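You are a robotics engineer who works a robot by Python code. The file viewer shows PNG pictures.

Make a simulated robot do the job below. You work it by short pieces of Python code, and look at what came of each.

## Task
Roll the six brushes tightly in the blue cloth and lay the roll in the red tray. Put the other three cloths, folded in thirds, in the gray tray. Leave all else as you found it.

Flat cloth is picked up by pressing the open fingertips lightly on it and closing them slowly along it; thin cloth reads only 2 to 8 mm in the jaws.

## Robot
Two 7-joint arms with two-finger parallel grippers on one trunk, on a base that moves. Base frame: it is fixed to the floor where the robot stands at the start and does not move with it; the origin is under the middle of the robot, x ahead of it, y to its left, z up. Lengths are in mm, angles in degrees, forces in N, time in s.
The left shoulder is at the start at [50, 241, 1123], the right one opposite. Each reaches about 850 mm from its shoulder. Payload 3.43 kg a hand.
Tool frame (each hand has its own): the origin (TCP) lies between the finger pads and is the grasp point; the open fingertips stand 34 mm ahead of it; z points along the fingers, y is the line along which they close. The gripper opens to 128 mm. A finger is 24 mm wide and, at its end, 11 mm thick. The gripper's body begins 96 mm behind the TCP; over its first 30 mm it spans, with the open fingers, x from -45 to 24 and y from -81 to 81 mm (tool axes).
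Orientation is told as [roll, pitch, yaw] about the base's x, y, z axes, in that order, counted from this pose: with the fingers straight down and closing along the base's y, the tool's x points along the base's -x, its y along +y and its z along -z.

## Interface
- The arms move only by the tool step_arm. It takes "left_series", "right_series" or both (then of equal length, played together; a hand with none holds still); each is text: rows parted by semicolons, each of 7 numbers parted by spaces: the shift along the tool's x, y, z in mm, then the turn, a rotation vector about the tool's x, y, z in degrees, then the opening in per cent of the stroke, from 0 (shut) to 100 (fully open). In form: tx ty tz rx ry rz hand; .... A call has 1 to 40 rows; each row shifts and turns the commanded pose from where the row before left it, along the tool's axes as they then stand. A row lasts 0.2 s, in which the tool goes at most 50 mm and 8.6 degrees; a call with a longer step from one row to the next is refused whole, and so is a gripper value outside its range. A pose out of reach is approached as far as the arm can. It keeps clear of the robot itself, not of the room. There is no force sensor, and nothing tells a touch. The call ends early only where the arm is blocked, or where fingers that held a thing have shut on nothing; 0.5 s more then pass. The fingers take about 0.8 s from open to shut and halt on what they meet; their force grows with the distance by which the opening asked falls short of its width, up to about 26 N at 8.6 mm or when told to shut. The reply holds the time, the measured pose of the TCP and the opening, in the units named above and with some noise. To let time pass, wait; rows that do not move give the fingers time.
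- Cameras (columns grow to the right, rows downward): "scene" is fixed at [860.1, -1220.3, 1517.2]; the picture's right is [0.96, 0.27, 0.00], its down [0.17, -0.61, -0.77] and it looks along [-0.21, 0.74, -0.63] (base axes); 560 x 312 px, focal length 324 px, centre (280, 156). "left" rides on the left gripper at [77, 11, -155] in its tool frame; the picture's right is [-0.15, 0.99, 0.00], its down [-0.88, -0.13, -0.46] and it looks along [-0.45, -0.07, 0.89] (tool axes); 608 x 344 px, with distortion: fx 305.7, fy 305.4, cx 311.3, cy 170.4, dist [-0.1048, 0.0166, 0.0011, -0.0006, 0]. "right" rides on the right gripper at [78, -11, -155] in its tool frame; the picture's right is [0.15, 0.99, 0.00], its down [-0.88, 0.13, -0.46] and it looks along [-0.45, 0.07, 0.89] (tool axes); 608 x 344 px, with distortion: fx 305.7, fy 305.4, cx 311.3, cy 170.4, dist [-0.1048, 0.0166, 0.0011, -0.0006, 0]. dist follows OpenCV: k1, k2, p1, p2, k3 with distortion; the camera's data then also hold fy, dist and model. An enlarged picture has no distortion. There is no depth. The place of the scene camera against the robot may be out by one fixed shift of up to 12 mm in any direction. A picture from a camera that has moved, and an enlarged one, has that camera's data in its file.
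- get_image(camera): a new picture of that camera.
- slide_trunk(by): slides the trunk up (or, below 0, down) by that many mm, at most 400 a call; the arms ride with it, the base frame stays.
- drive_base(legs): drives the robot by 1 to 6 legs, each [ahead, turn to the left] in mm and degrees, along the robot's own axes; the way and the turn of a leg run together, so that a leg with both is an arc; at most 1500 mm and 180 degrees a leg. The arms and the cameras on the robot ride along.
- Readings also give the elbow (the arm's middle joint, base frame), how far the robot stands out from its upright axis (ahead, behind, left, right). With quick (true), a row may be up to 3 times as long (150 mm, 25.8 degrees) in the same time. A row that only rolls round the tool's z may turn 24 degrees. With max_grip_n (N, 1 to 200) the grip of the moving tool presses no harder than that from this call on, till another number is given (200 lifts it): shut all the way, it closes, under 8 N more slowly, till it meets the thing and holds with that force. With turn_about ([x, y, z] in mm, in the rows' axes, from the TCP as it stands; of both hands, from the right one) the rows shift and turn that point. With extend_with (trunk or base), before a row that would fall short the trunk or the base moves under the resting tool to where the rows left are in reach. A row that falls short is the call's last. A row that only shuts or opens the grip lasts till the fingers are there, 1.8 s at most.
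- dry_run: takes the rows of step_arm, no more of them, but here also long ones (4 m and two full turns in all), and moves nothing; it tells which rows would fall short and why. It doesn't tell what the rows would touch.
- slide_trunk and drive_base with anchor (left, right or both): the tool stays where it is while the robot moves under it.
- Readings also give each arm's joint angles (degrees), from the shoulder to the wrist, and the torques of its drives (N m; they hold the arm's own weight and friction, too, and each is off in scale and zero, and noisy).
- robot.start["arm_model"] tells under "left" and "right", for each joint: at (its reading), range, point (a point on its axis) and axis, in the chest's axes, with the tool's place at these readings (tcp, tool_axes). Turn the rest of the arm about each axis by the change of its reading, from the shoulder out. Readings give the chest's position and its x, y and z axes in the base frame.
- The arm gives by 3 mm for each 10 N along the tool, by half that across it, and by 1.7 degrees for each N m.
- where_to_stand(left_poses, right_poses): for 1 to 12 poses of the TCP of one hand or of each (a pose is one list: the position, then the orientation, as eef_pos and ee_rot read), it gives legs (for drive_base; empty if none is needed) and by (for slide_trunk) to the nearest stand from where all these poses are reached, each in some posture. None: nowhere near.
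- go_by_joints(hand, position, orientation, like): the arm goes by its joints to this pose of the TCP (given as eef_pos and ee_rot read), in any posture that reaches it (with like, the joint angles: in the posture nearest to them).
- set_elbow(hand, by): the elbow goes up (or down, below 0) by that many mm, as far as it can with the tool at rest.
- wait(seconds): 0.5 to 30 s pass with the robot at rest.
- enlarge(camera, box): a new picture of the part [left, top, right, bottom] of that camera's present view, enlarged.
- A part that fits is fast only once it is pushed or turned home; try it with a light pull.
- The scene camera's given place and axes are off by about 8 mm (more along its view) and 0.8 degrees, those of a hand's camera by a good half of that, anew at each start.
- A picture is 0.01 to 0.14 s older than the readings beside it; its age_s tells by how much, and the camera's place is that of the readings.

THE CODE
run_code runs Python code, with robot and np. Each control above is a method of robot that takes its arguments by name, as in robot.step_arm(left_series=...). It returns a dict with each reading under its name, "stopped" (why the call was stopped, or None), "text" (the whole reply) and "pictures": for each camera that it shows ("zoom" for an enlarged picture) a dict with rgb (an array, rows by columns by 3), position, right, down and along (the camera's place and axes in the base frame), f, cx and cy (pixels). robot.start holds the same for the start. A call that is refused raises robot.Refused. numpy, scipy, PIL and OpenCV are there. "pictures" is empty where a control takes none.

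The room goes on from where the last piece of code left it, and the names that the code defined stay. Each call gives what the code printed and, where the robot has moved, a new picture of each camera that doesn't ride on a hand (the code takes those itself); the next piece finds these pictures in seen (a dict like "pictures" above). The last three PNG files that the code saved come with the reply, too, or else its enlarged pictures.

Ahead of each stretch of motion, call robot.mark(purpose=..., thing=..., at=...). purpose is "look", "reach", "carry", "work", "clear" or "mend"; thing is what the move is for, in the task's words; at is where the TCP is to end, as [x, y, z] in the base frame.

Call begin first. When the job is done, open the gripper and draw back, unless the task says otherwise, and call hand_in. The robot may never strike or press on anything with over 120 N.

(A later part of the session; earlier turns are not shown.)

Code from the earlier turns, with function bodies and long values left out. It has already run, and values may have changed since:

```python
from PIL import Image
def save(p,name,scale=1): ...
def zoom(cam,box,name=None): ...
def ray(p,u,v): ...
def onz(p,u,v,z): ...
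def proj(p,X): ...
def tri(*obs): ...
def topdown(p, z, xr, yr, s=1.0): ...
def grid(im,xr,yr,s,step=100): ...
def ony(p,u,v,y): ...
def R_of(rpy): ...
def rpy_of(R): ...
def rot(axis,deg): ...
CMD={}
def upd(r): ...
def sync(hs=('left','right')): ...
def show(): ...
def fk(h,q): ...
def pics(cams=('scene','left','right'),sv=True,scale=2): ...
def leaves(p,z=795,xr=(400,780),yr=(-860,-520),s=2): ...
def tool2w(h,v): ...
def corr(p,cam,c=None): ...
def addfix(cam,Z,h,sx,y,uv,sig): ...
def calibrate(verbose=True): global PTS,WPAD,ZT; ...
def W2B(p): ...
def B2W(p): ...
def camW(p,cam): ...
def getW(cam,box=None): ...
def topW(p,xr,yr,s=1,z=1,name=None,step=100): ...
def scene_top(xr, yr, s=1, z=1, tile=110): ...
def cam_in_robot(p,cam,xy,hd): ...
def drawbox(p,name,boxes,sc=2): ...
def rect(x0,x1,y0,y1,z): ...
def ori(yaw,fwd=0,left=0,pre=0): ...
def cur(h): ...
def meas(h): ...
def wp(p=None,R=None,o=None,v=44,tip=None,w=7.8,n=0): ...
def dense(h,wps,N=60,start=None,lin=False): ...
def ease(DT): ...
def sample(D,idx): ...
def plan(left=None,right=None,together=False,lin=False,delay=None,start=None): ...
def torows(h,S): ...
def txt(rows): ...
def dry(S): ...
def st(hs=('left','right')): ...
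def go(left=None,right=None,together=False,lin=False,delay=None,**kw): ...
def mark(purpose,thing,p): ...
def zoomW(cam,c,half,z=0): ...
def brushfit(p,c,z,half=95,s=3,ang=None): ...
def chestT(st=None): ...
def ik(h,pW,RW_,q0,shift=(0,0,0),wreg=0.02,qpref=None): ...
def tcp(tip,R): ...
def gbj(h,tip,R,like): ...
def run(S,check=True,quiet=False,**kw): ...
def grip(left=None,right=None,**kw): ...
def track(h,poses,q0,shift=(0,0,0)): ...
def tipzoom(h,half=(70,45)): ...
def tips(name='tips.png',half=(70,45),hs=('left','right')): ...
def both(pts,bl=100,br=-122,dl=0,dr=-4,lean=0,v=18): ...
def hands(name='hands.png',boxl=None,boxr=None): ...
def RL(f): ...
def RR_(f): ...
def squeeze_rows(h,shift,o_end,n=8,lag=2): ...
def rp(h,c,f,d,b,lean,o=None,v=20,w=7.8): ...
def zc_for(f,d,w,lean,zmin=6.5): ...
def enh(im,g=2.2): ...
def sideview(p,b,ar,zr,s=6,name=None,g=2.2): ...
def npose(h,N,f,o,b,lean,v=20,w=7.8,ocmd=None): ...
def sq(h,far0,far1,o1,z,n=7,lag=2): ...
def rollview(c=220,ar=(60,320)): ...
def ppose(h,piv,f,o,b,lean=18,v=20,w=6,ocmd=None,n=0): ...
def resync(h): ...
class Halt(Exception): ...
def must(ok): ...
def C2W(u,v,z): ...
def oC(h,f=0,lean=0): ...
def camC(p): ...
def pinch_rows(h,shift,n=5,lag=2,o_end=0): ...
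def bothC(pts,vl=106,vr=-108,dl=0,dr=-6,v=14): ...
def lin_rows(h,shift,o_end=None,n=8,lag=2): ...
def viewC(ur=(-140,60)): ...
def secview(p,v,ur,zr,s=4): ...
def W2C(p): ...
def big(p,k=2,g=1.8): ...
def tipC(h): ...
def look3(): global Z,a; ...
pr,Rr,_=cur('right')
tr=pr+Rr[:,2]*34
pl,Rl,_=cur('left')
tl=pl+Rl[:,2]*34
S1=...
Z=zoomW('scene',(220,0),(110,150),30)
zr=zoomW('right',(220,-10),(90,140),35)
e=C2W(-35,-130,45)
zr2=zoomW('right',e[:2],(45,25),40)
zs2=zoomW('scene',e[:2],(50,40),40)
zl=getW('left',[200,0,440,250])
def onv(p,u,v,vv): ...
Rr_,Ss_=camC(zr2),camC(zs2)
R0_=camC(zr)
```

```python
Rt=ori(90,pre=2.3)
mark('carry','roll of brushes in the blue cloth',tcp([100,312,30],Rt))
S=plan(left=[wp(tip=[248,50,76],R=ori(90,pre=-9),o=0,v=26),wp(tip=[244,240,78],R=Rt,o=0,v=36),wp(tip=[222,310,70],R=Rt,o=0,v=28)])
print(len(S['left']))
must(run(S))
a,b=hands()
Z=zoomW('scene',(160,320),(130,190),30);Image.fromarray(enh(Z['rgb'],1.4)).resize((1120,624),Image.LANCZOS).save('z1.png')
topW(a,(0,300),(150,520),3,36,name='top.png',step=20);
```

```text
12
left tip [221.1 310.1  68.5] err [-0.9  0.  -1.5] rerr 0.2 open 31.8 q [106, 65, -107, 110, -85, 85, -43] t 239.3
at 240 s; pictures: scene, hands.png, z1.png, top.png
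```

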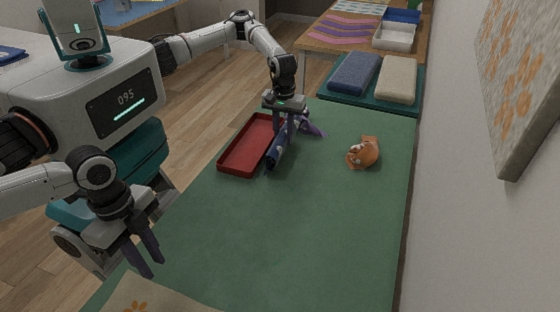

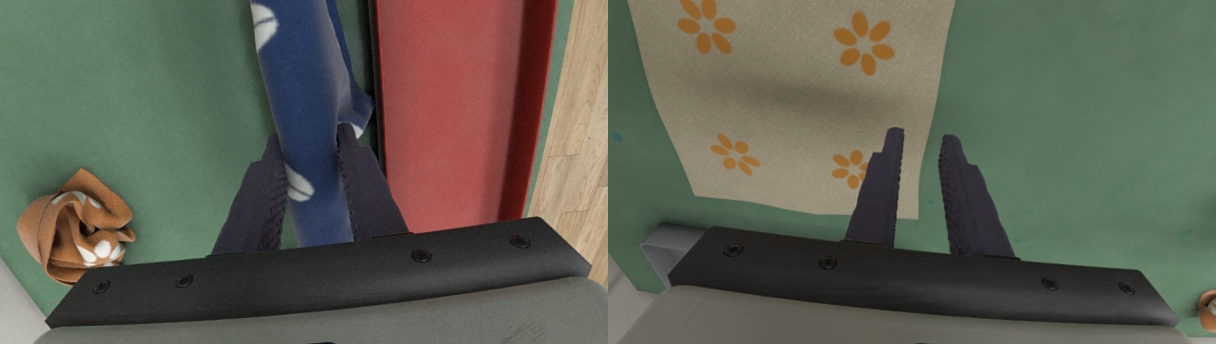

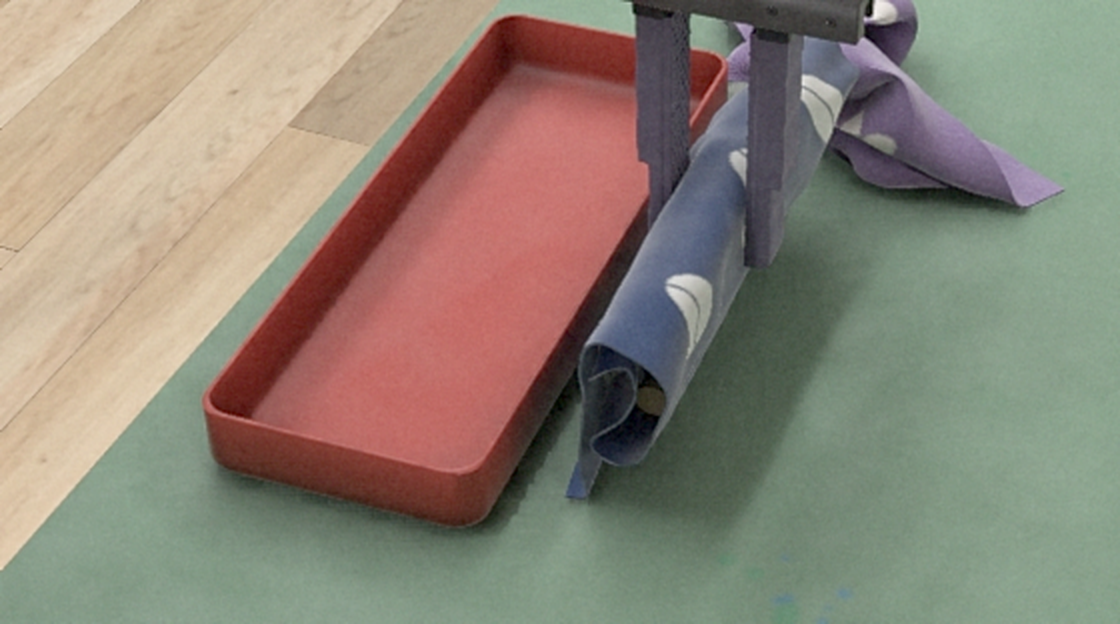

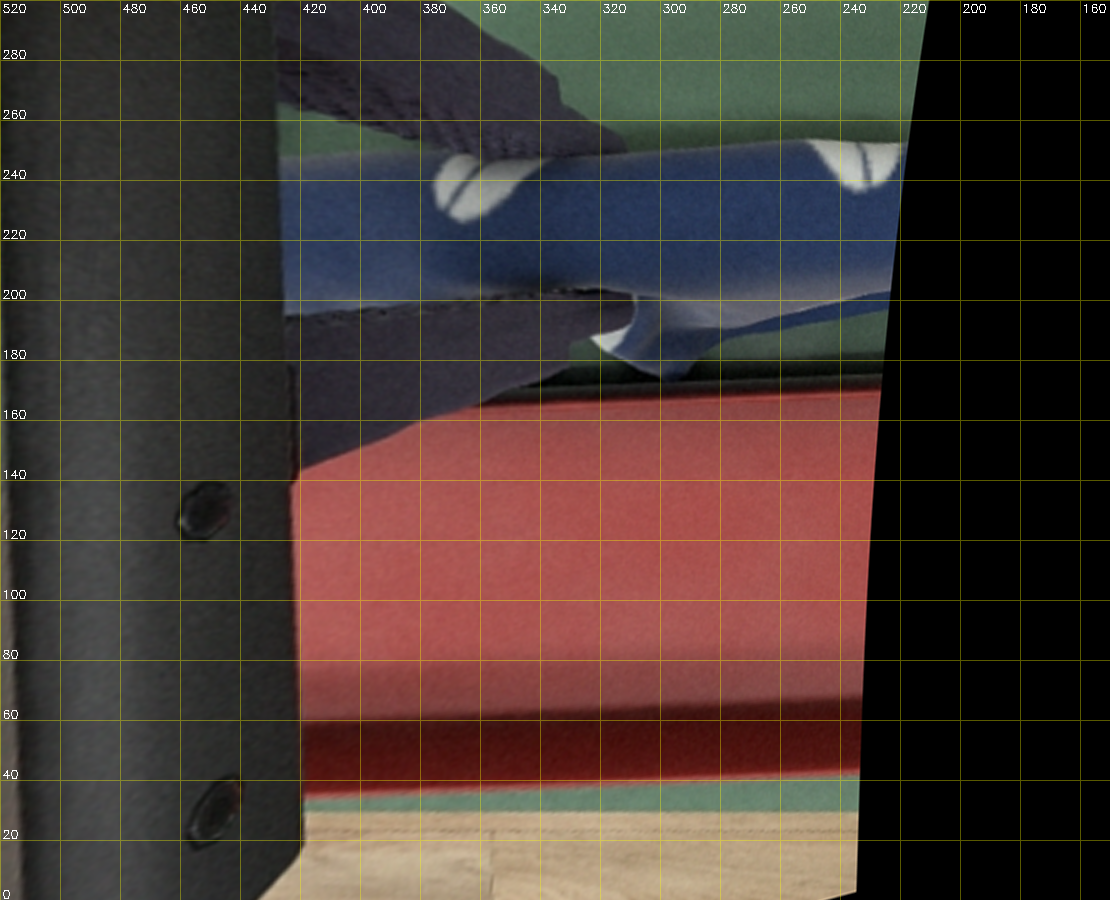

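```python
zs=zoomW('scene',(225,195),(45,45),55);Image.fromarray(big(zs,2,2.2)).save('z1.png')
sideview(zs,193,(160,280),(0,120),7,name='z2.png',g=2.0)
zr=zoomW('right',(225,260),(70,110),50) if proj(getW('right'),[[225,260,50]])[0,0]<600 else None
print(proj(getW('right'),[[225,260,50]]))
```

```text
[[691.78952805 223.65181227]]
at 240 s; pictures: z1.png, z2.png
```

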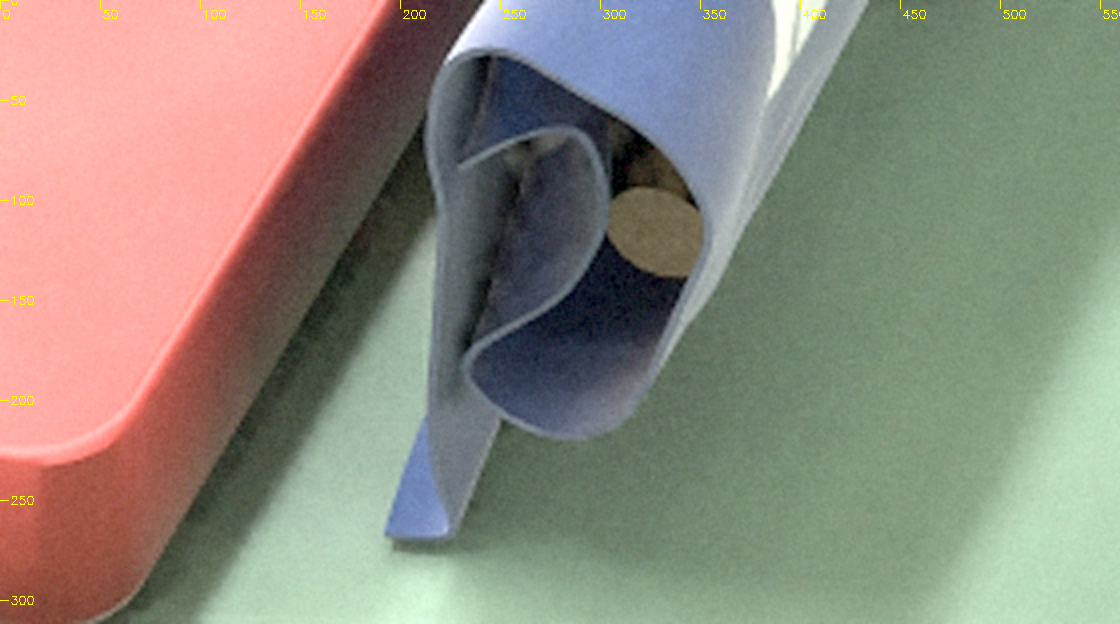

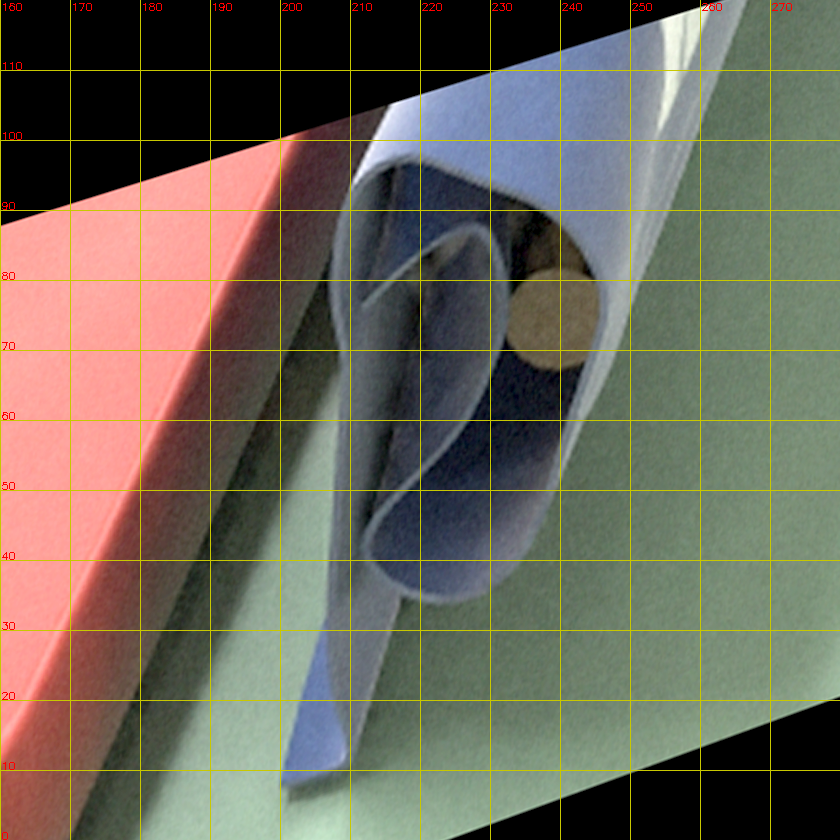

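```python
S=plan(left=[wp(tip=[175,311,73],R=Rt,o=0,v=20),wp(tip=[137,312,66],R=Rt,o=0,v=18),wp(tip=[118,312,50],R=Rt,o=0,v=11),wp(tip=[98,312,36],R=Rt,o=0,v=9)])
print(len(S['left']))
must(run(S))
def lookT():
    global a,Z,zs
    a=getW('left',[170,0,470,250]);Image.fromarray(big(a,2,1.6)).save('z3.png')
    Z=zoomW('scene',(110,320),(90,190),20);Image.fromarray(enh(Z['rgb'],1.5)).resize((1120,624),Image.LANCZOS).save('z1.png')
    zs=zoomW('scene',(105,200),(50,45),25);Image.fromarray(big(zs,2,2.2)).save('z2.png')
lookT()
```

```text
11
left tip [ 96.7 311.9  35. ] err [-1.2 -0.2 -1. ] rerr 0.3 open 31.8 q [102, 83, -108, 137, -94, 85, -34] t 242.1
at 242 s; pictures: scene, z3.png, z1.png, z2.png
```

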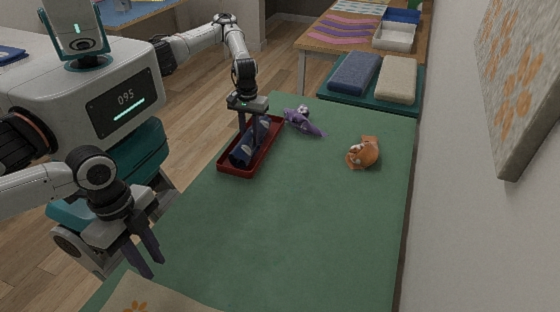

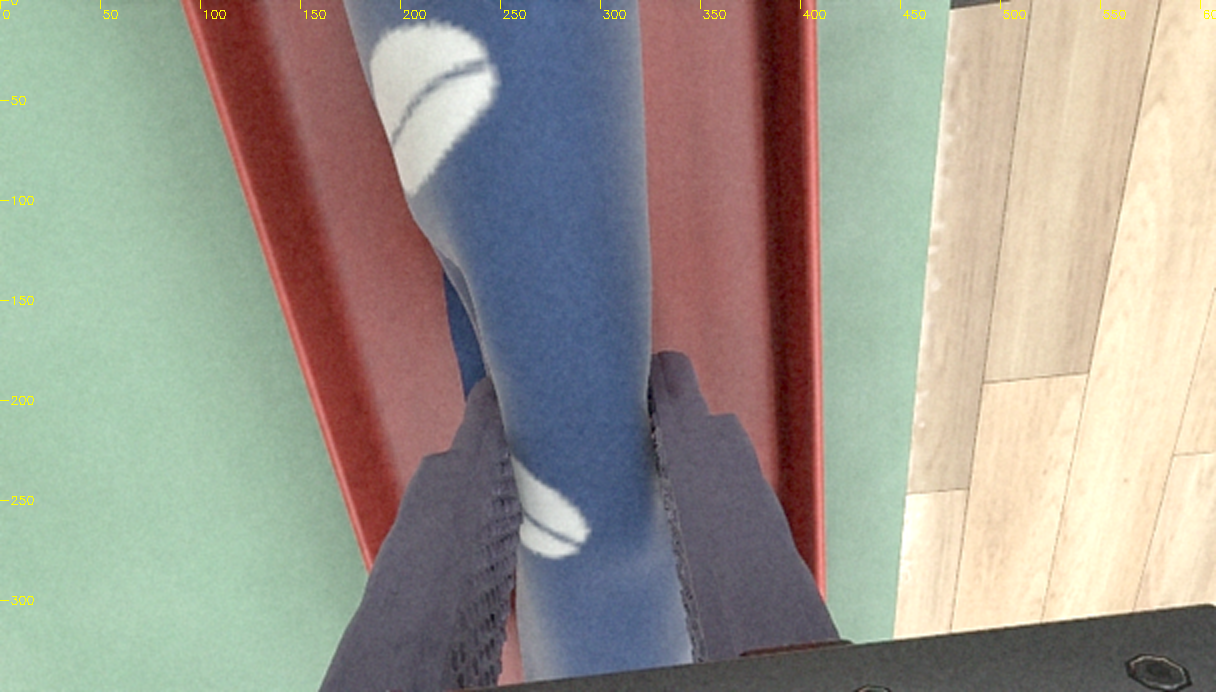

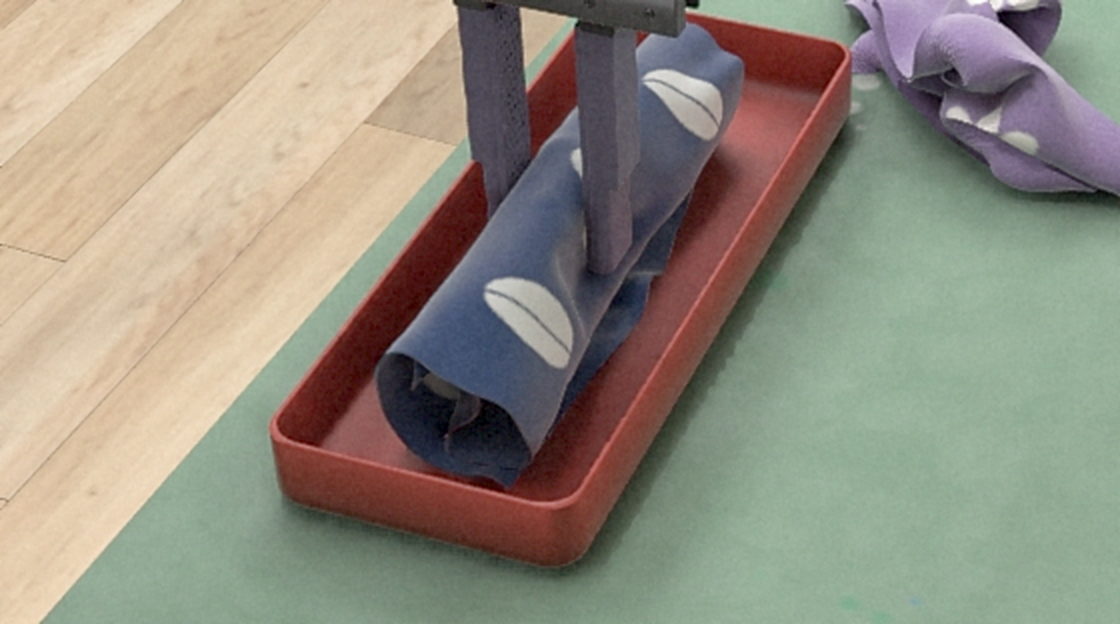

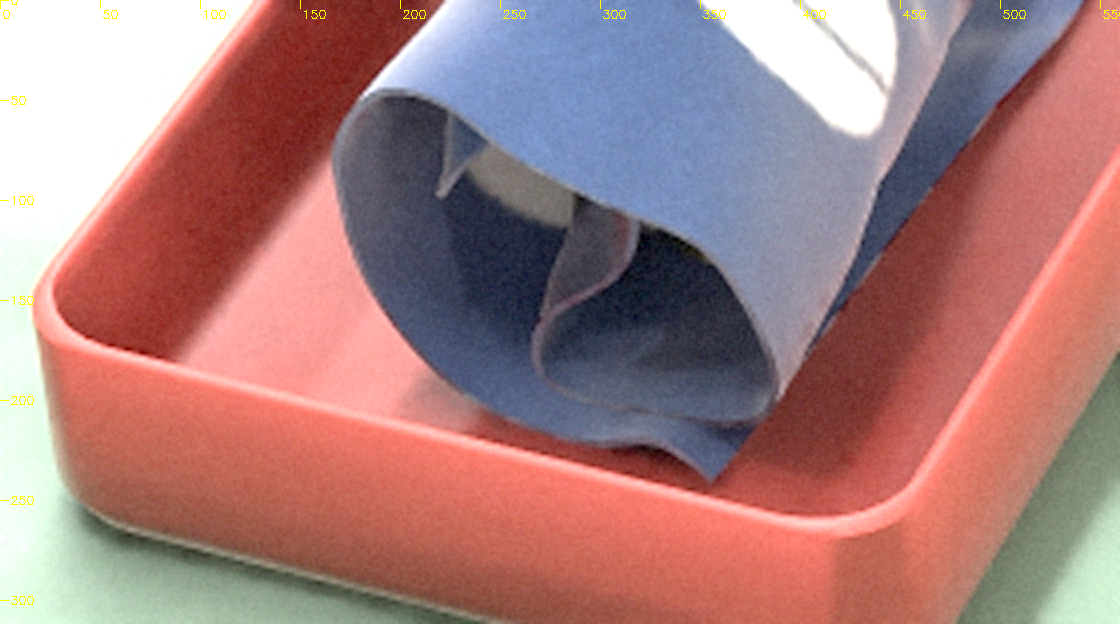

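```python
S=plan(left=[wp(tip=[96,312,27.5],R=ori(90,fwd=-2,pre=2.3),o=0,v=3)])
print(dry(S))
must(run(S));lookT()
```

```text
every row is in reach
left tip [ 94.9 312.   26.7] err [-1.2  0.  -0.8] rerr 0.1 open 31.8 q [101, 82, -109, 135, -93, 84, -35] t 243.5
at 243 s; pictures: scene, z3.png, z1.png, z2.png
```

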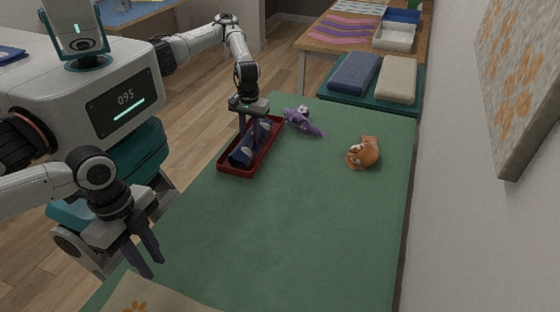

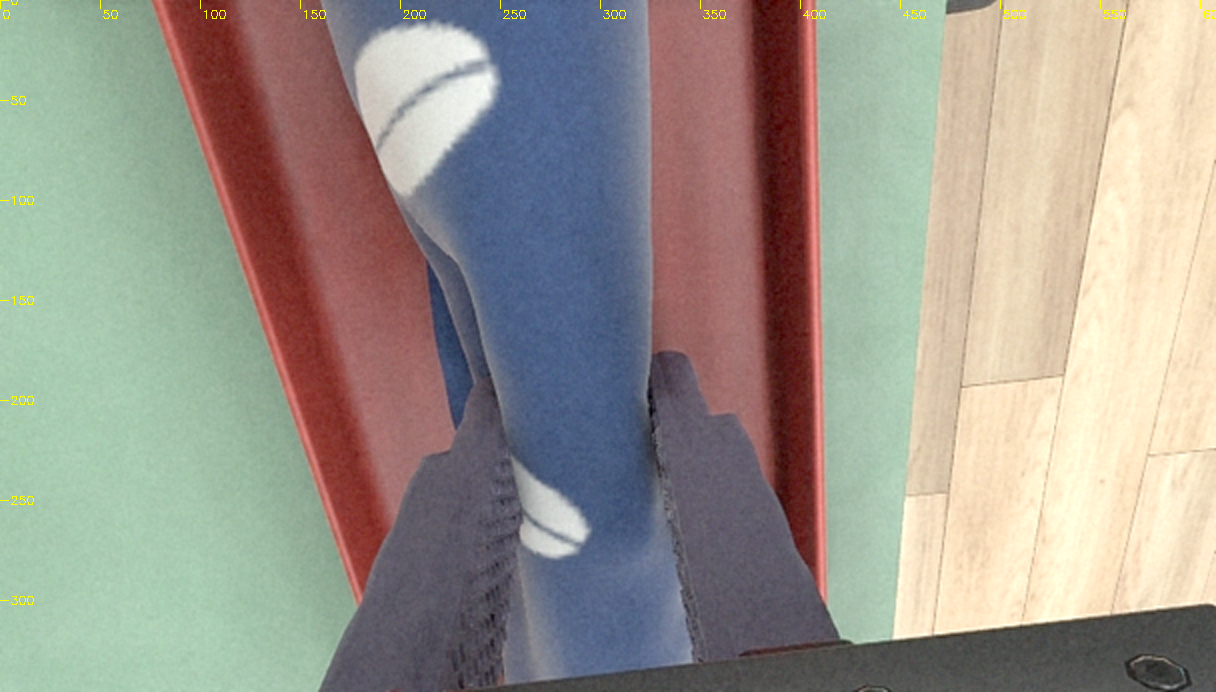

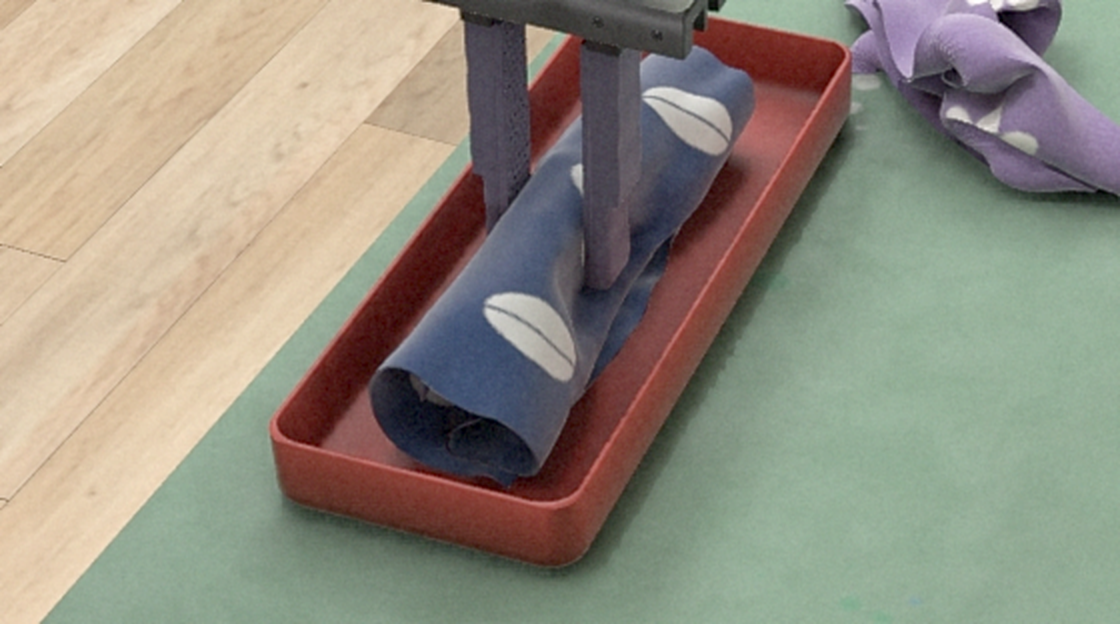

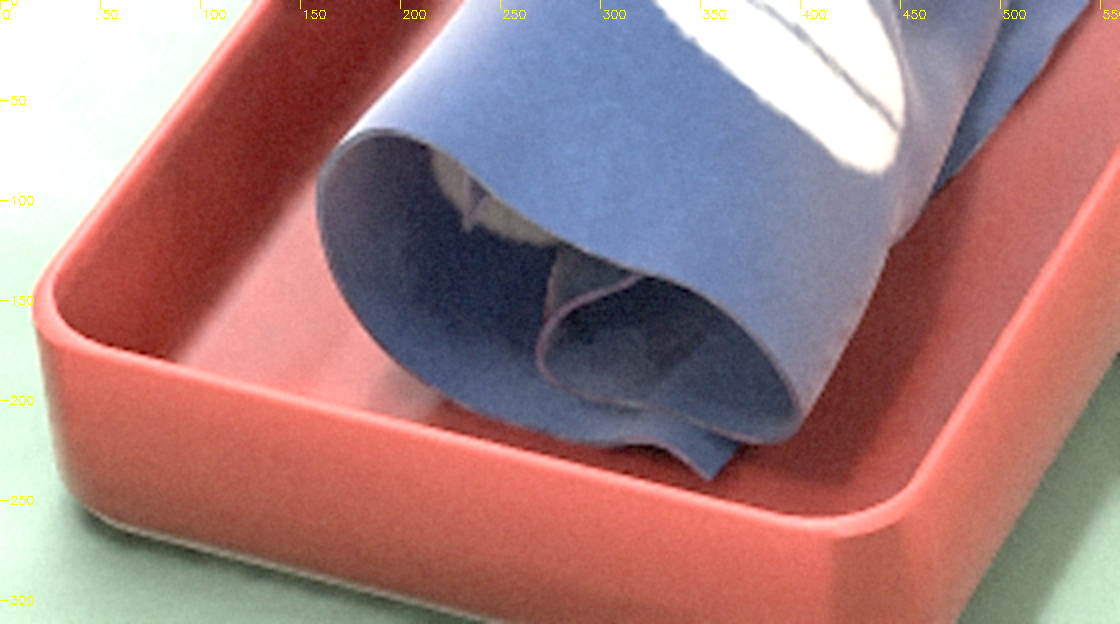

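```python
S=plan(left=[wp(tip=[93,312,21.5],R=ori(90,fwd=-3,pre=2.3),o=0,v=3)])
must(run(S));lookT()
```

```text
left tip [ 92.8 311.4  22.3] err [-0.4 -0.7  0.8] rerr 0.4 open 31.8 q [100, 82, -109, 135, -93, 84, -35] t 244.6
at 245 s; pictures: scene, z3.png, z1.png, z2.png
```

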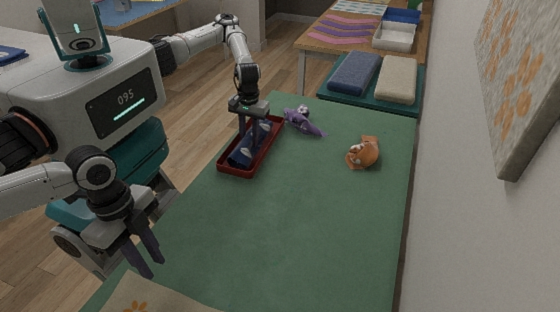

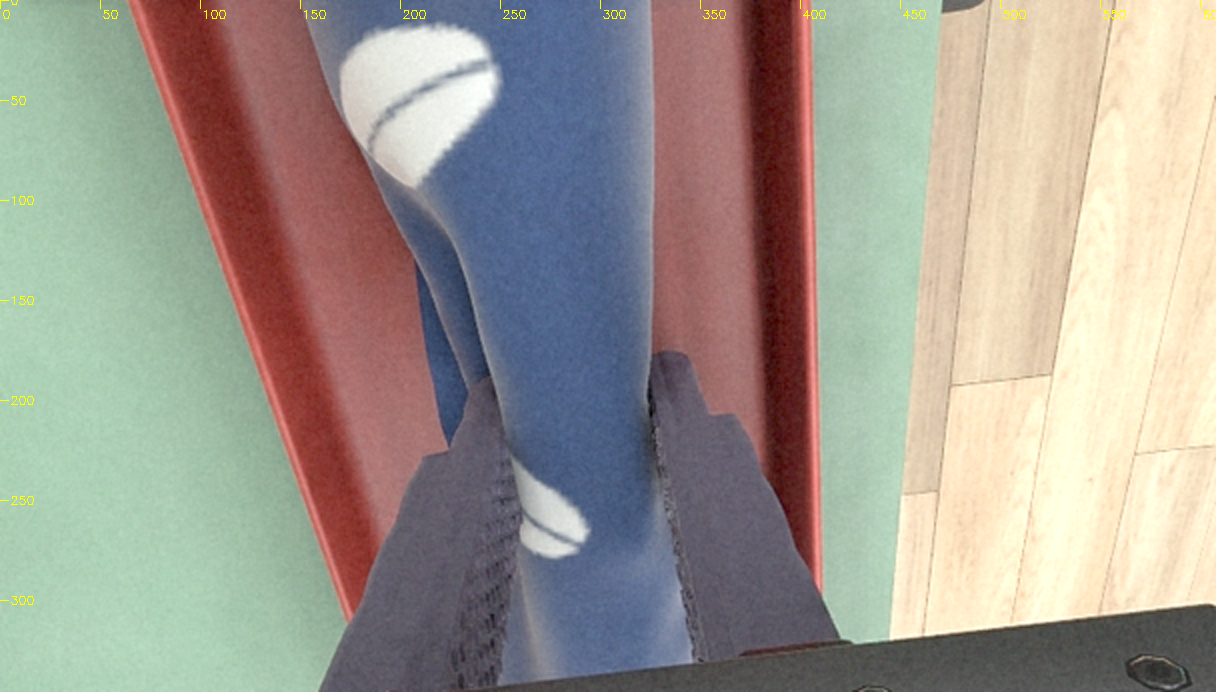

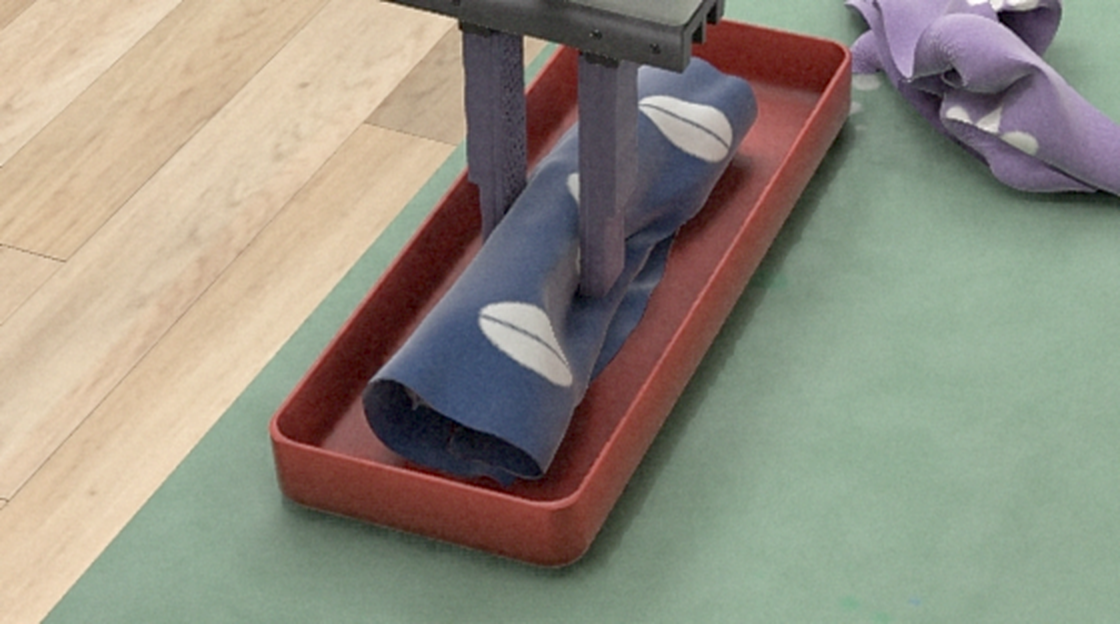

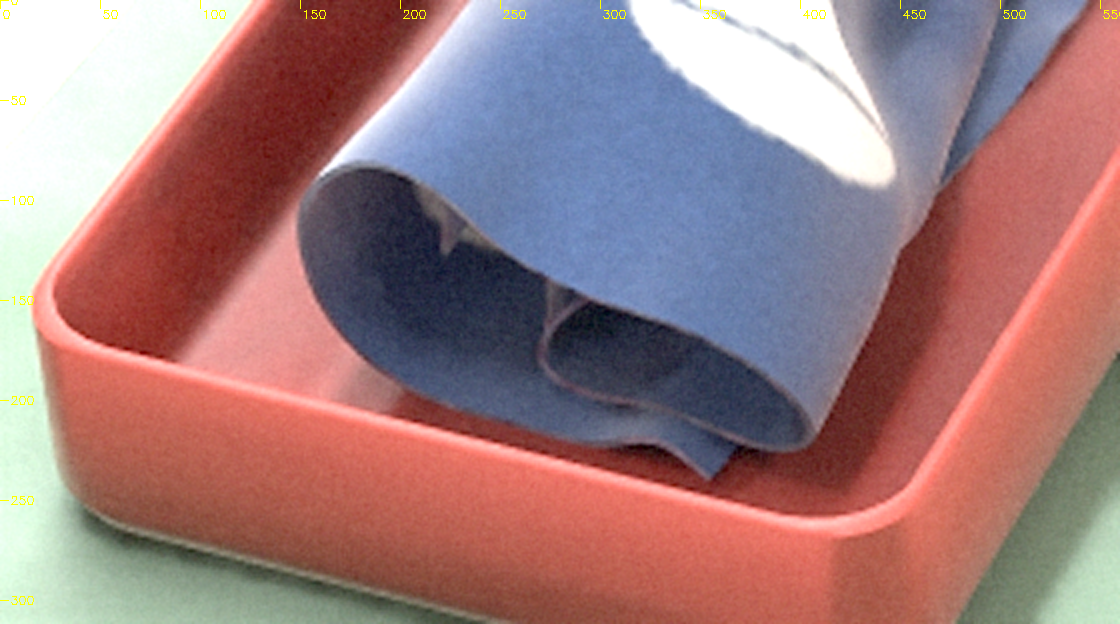

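```python
p,R,o=cur('left')
mark('clear','roll of brushes in the blue cloth',tcp([104,312,85],Rt))
S=[(p+np.array([1.0*i,0,0.3*i]),R,o_) for i,o_ in enumerate([33,36.5,40,44,48,53,58,64,70])]
CMD['left'][2]=0
S2=plan(left=[wp(tip=[104,312,85],R=ori(90,fwd=-3,pre=2.3),o=70,v=20)],start={'left':S[-1]})
must(run({'left':S+[S[-1]]+S2['left']}));lookT()
```

```text
left tip [103.  311.7  84.6] err [-1.1 -0.3 -0.4] rerr 0.1 open 70.2 q [109, 80, -104, 133, -82, 93, -35] t 248.1
at 248 s; pictures: scene, z3.png, z1.png, z2.png
```

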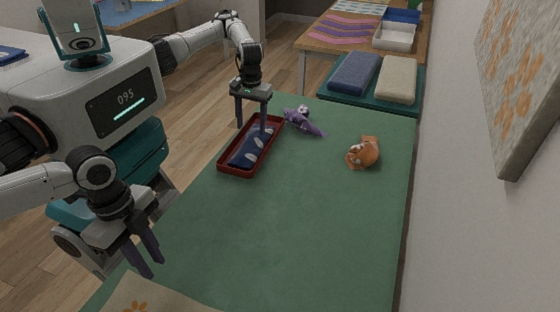

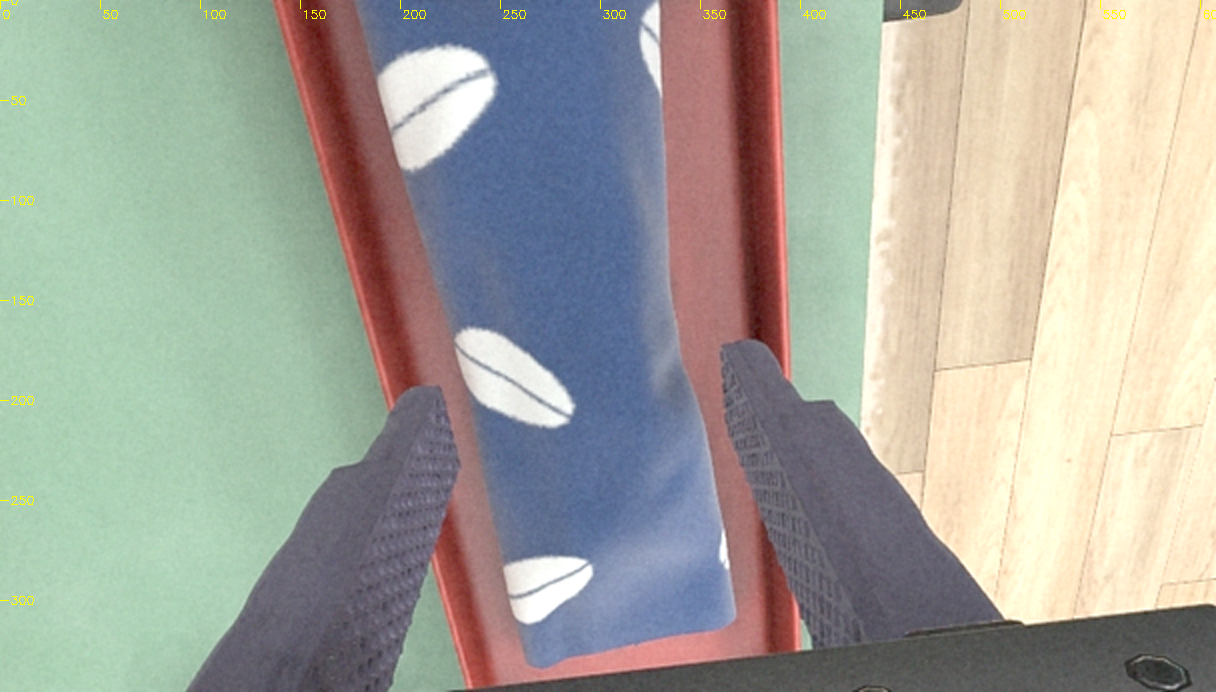

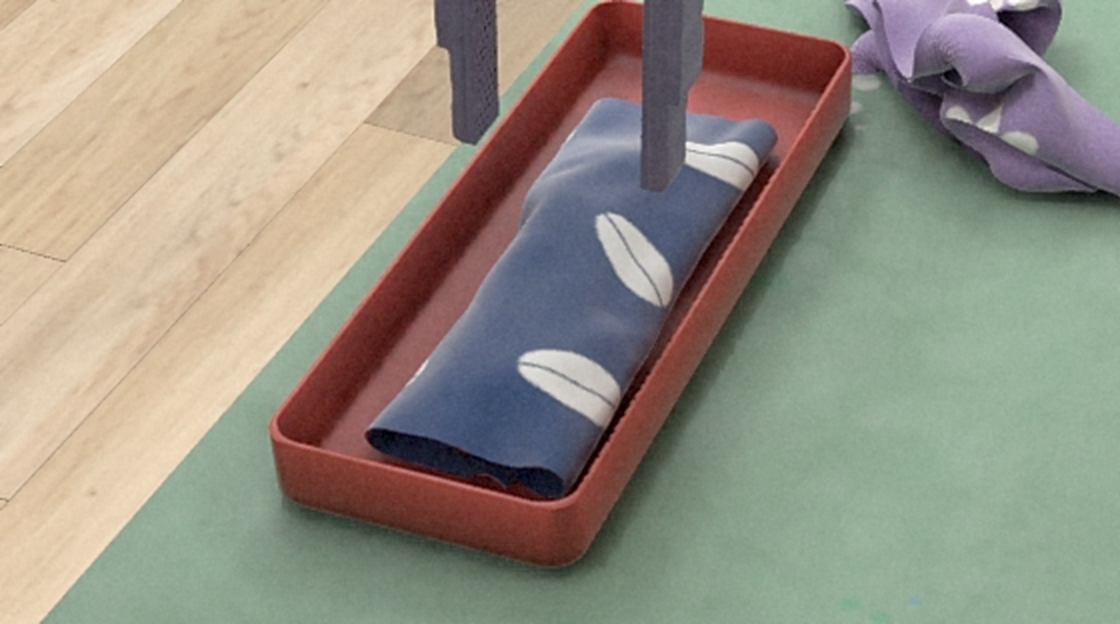

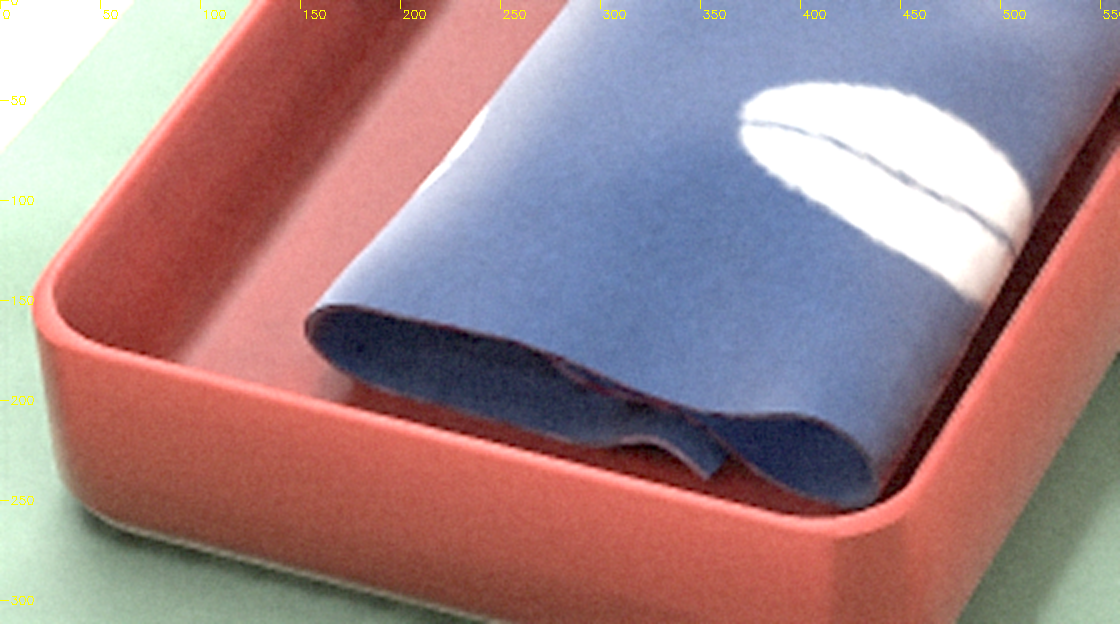

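```python
a=getW('left',[200,0,440,260])
A=topW(a,(20,190),(170,500),3.5,15,step=10);Bq=topW(Z,(20,190),(170,500),3.5,15,step=10);Image.fromarray(enh(np.vstack([A,Bq]),1.4)).save('top.png')
sideview(zs,190,(50,180),(0,60),8,name='z2.png',g=1.6);print(a['position'])
```

```text
[104.44078796 235.79799457 274.99496387]
at 248 s; pictures: top.png, z2.png
```

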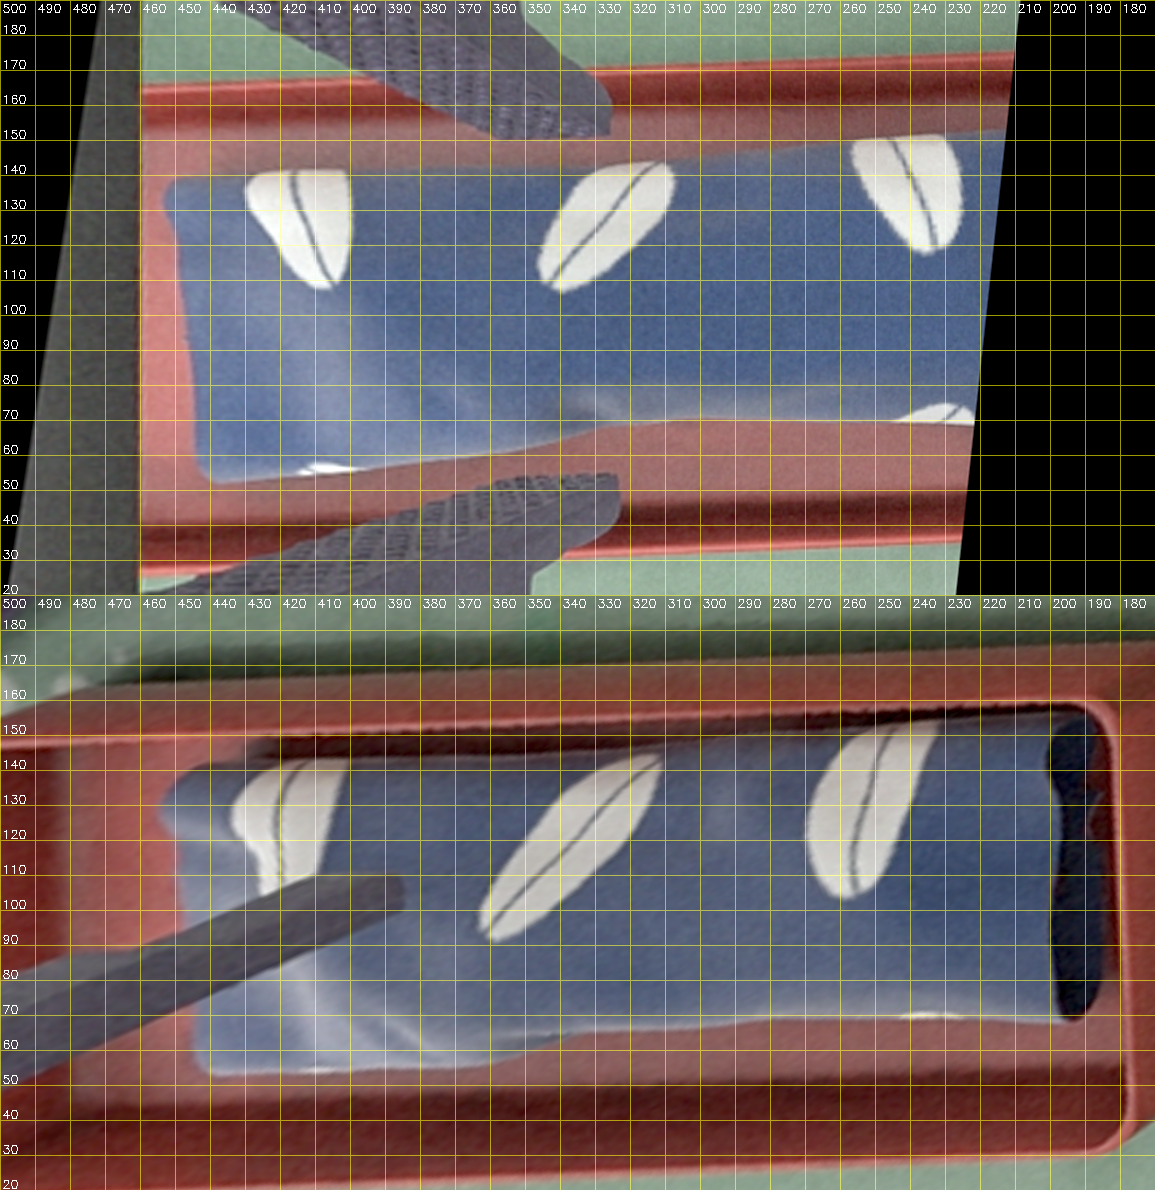

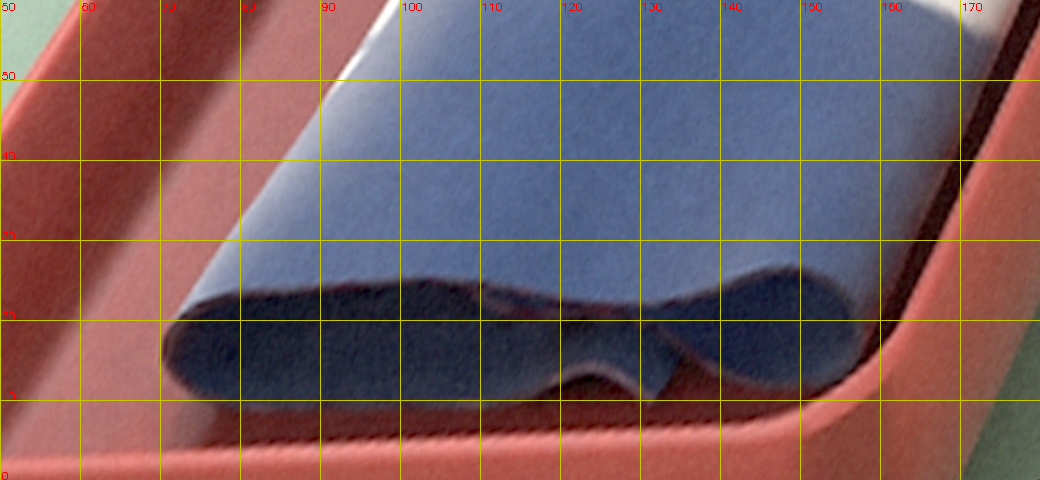

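```python
Rt=ori(90,fwd=0,pre=2.5)
mark('mend','roll of brushes in the blue cloth',tcp([107,320,11.5],Rt))
S=plan(left=[wp(tip=[107,320,52],R=Rt,o=81,v=20),wp(tip=[107,320,11.8],R=Rt,o=81,v=12)])
must(run(S));lookT()
```

```text
left tip [105.8 320.   11. ] err [-1.1  0.  -0.8] rerr 0.3 open 81.3 q [99, 83, -110, 134, -97, 81, -36] t 249.8
at 250 s; pictures: scene, z3.png, z1.png, z2.png
```

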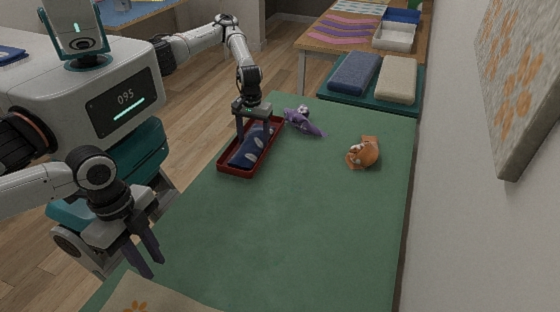

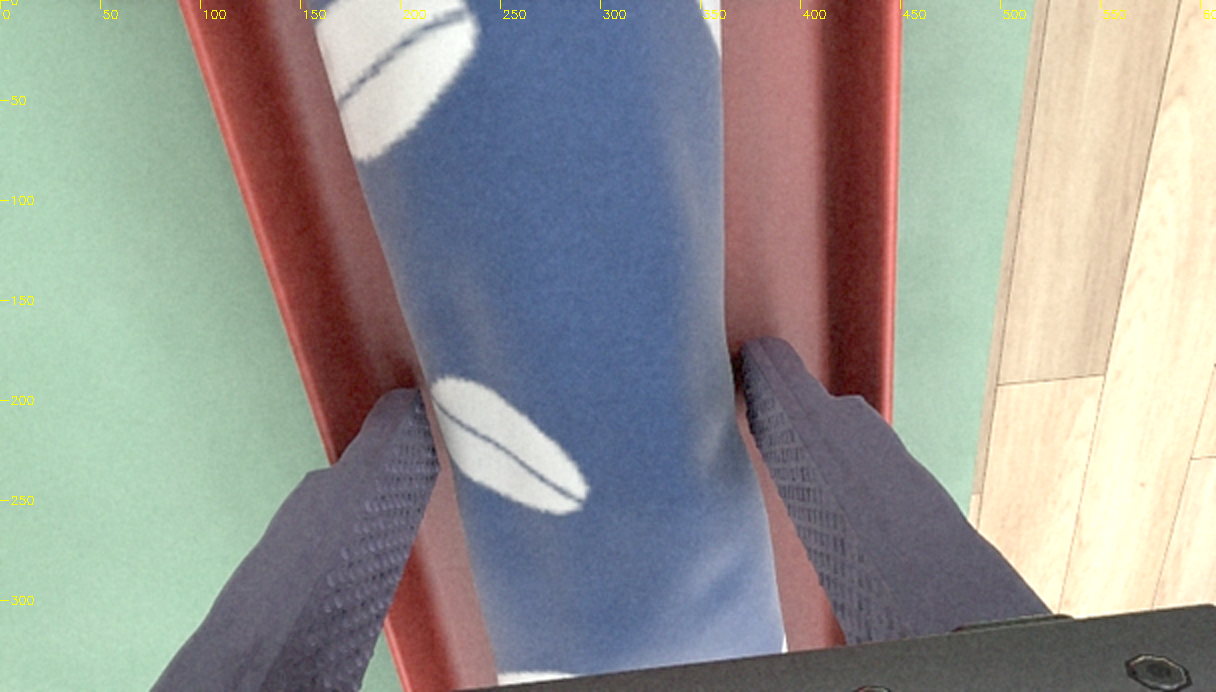

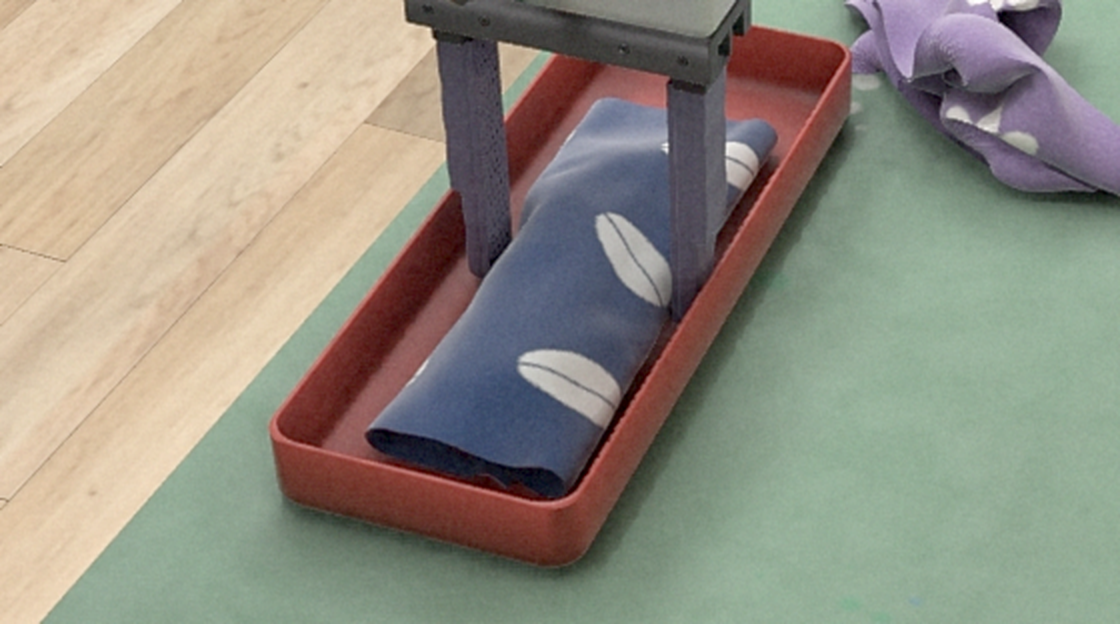

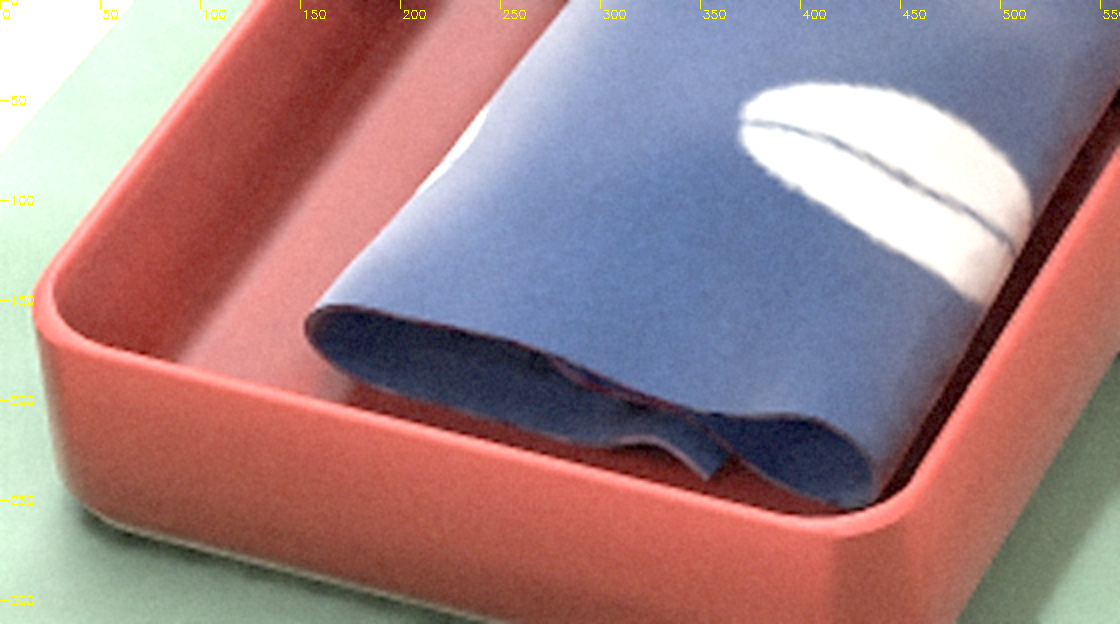

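```python
ea=rot([0,0,1],2.5)@np.array([1.,0,0])
S=lin_rows('left',ea*12,o_end=46,n=8,lag=2)
must(run({'left':S}));lookT()
```

```text
left tip [117.4 320.5  11.6] err [-1.5 -0.1 -0.2] rerr 0.3 open 46.2 q [99, 81, -110, 132, -96, 81, -37] t 252.5
at 254 s; pictures: scene, z3.png, z1.png, z2.png
```

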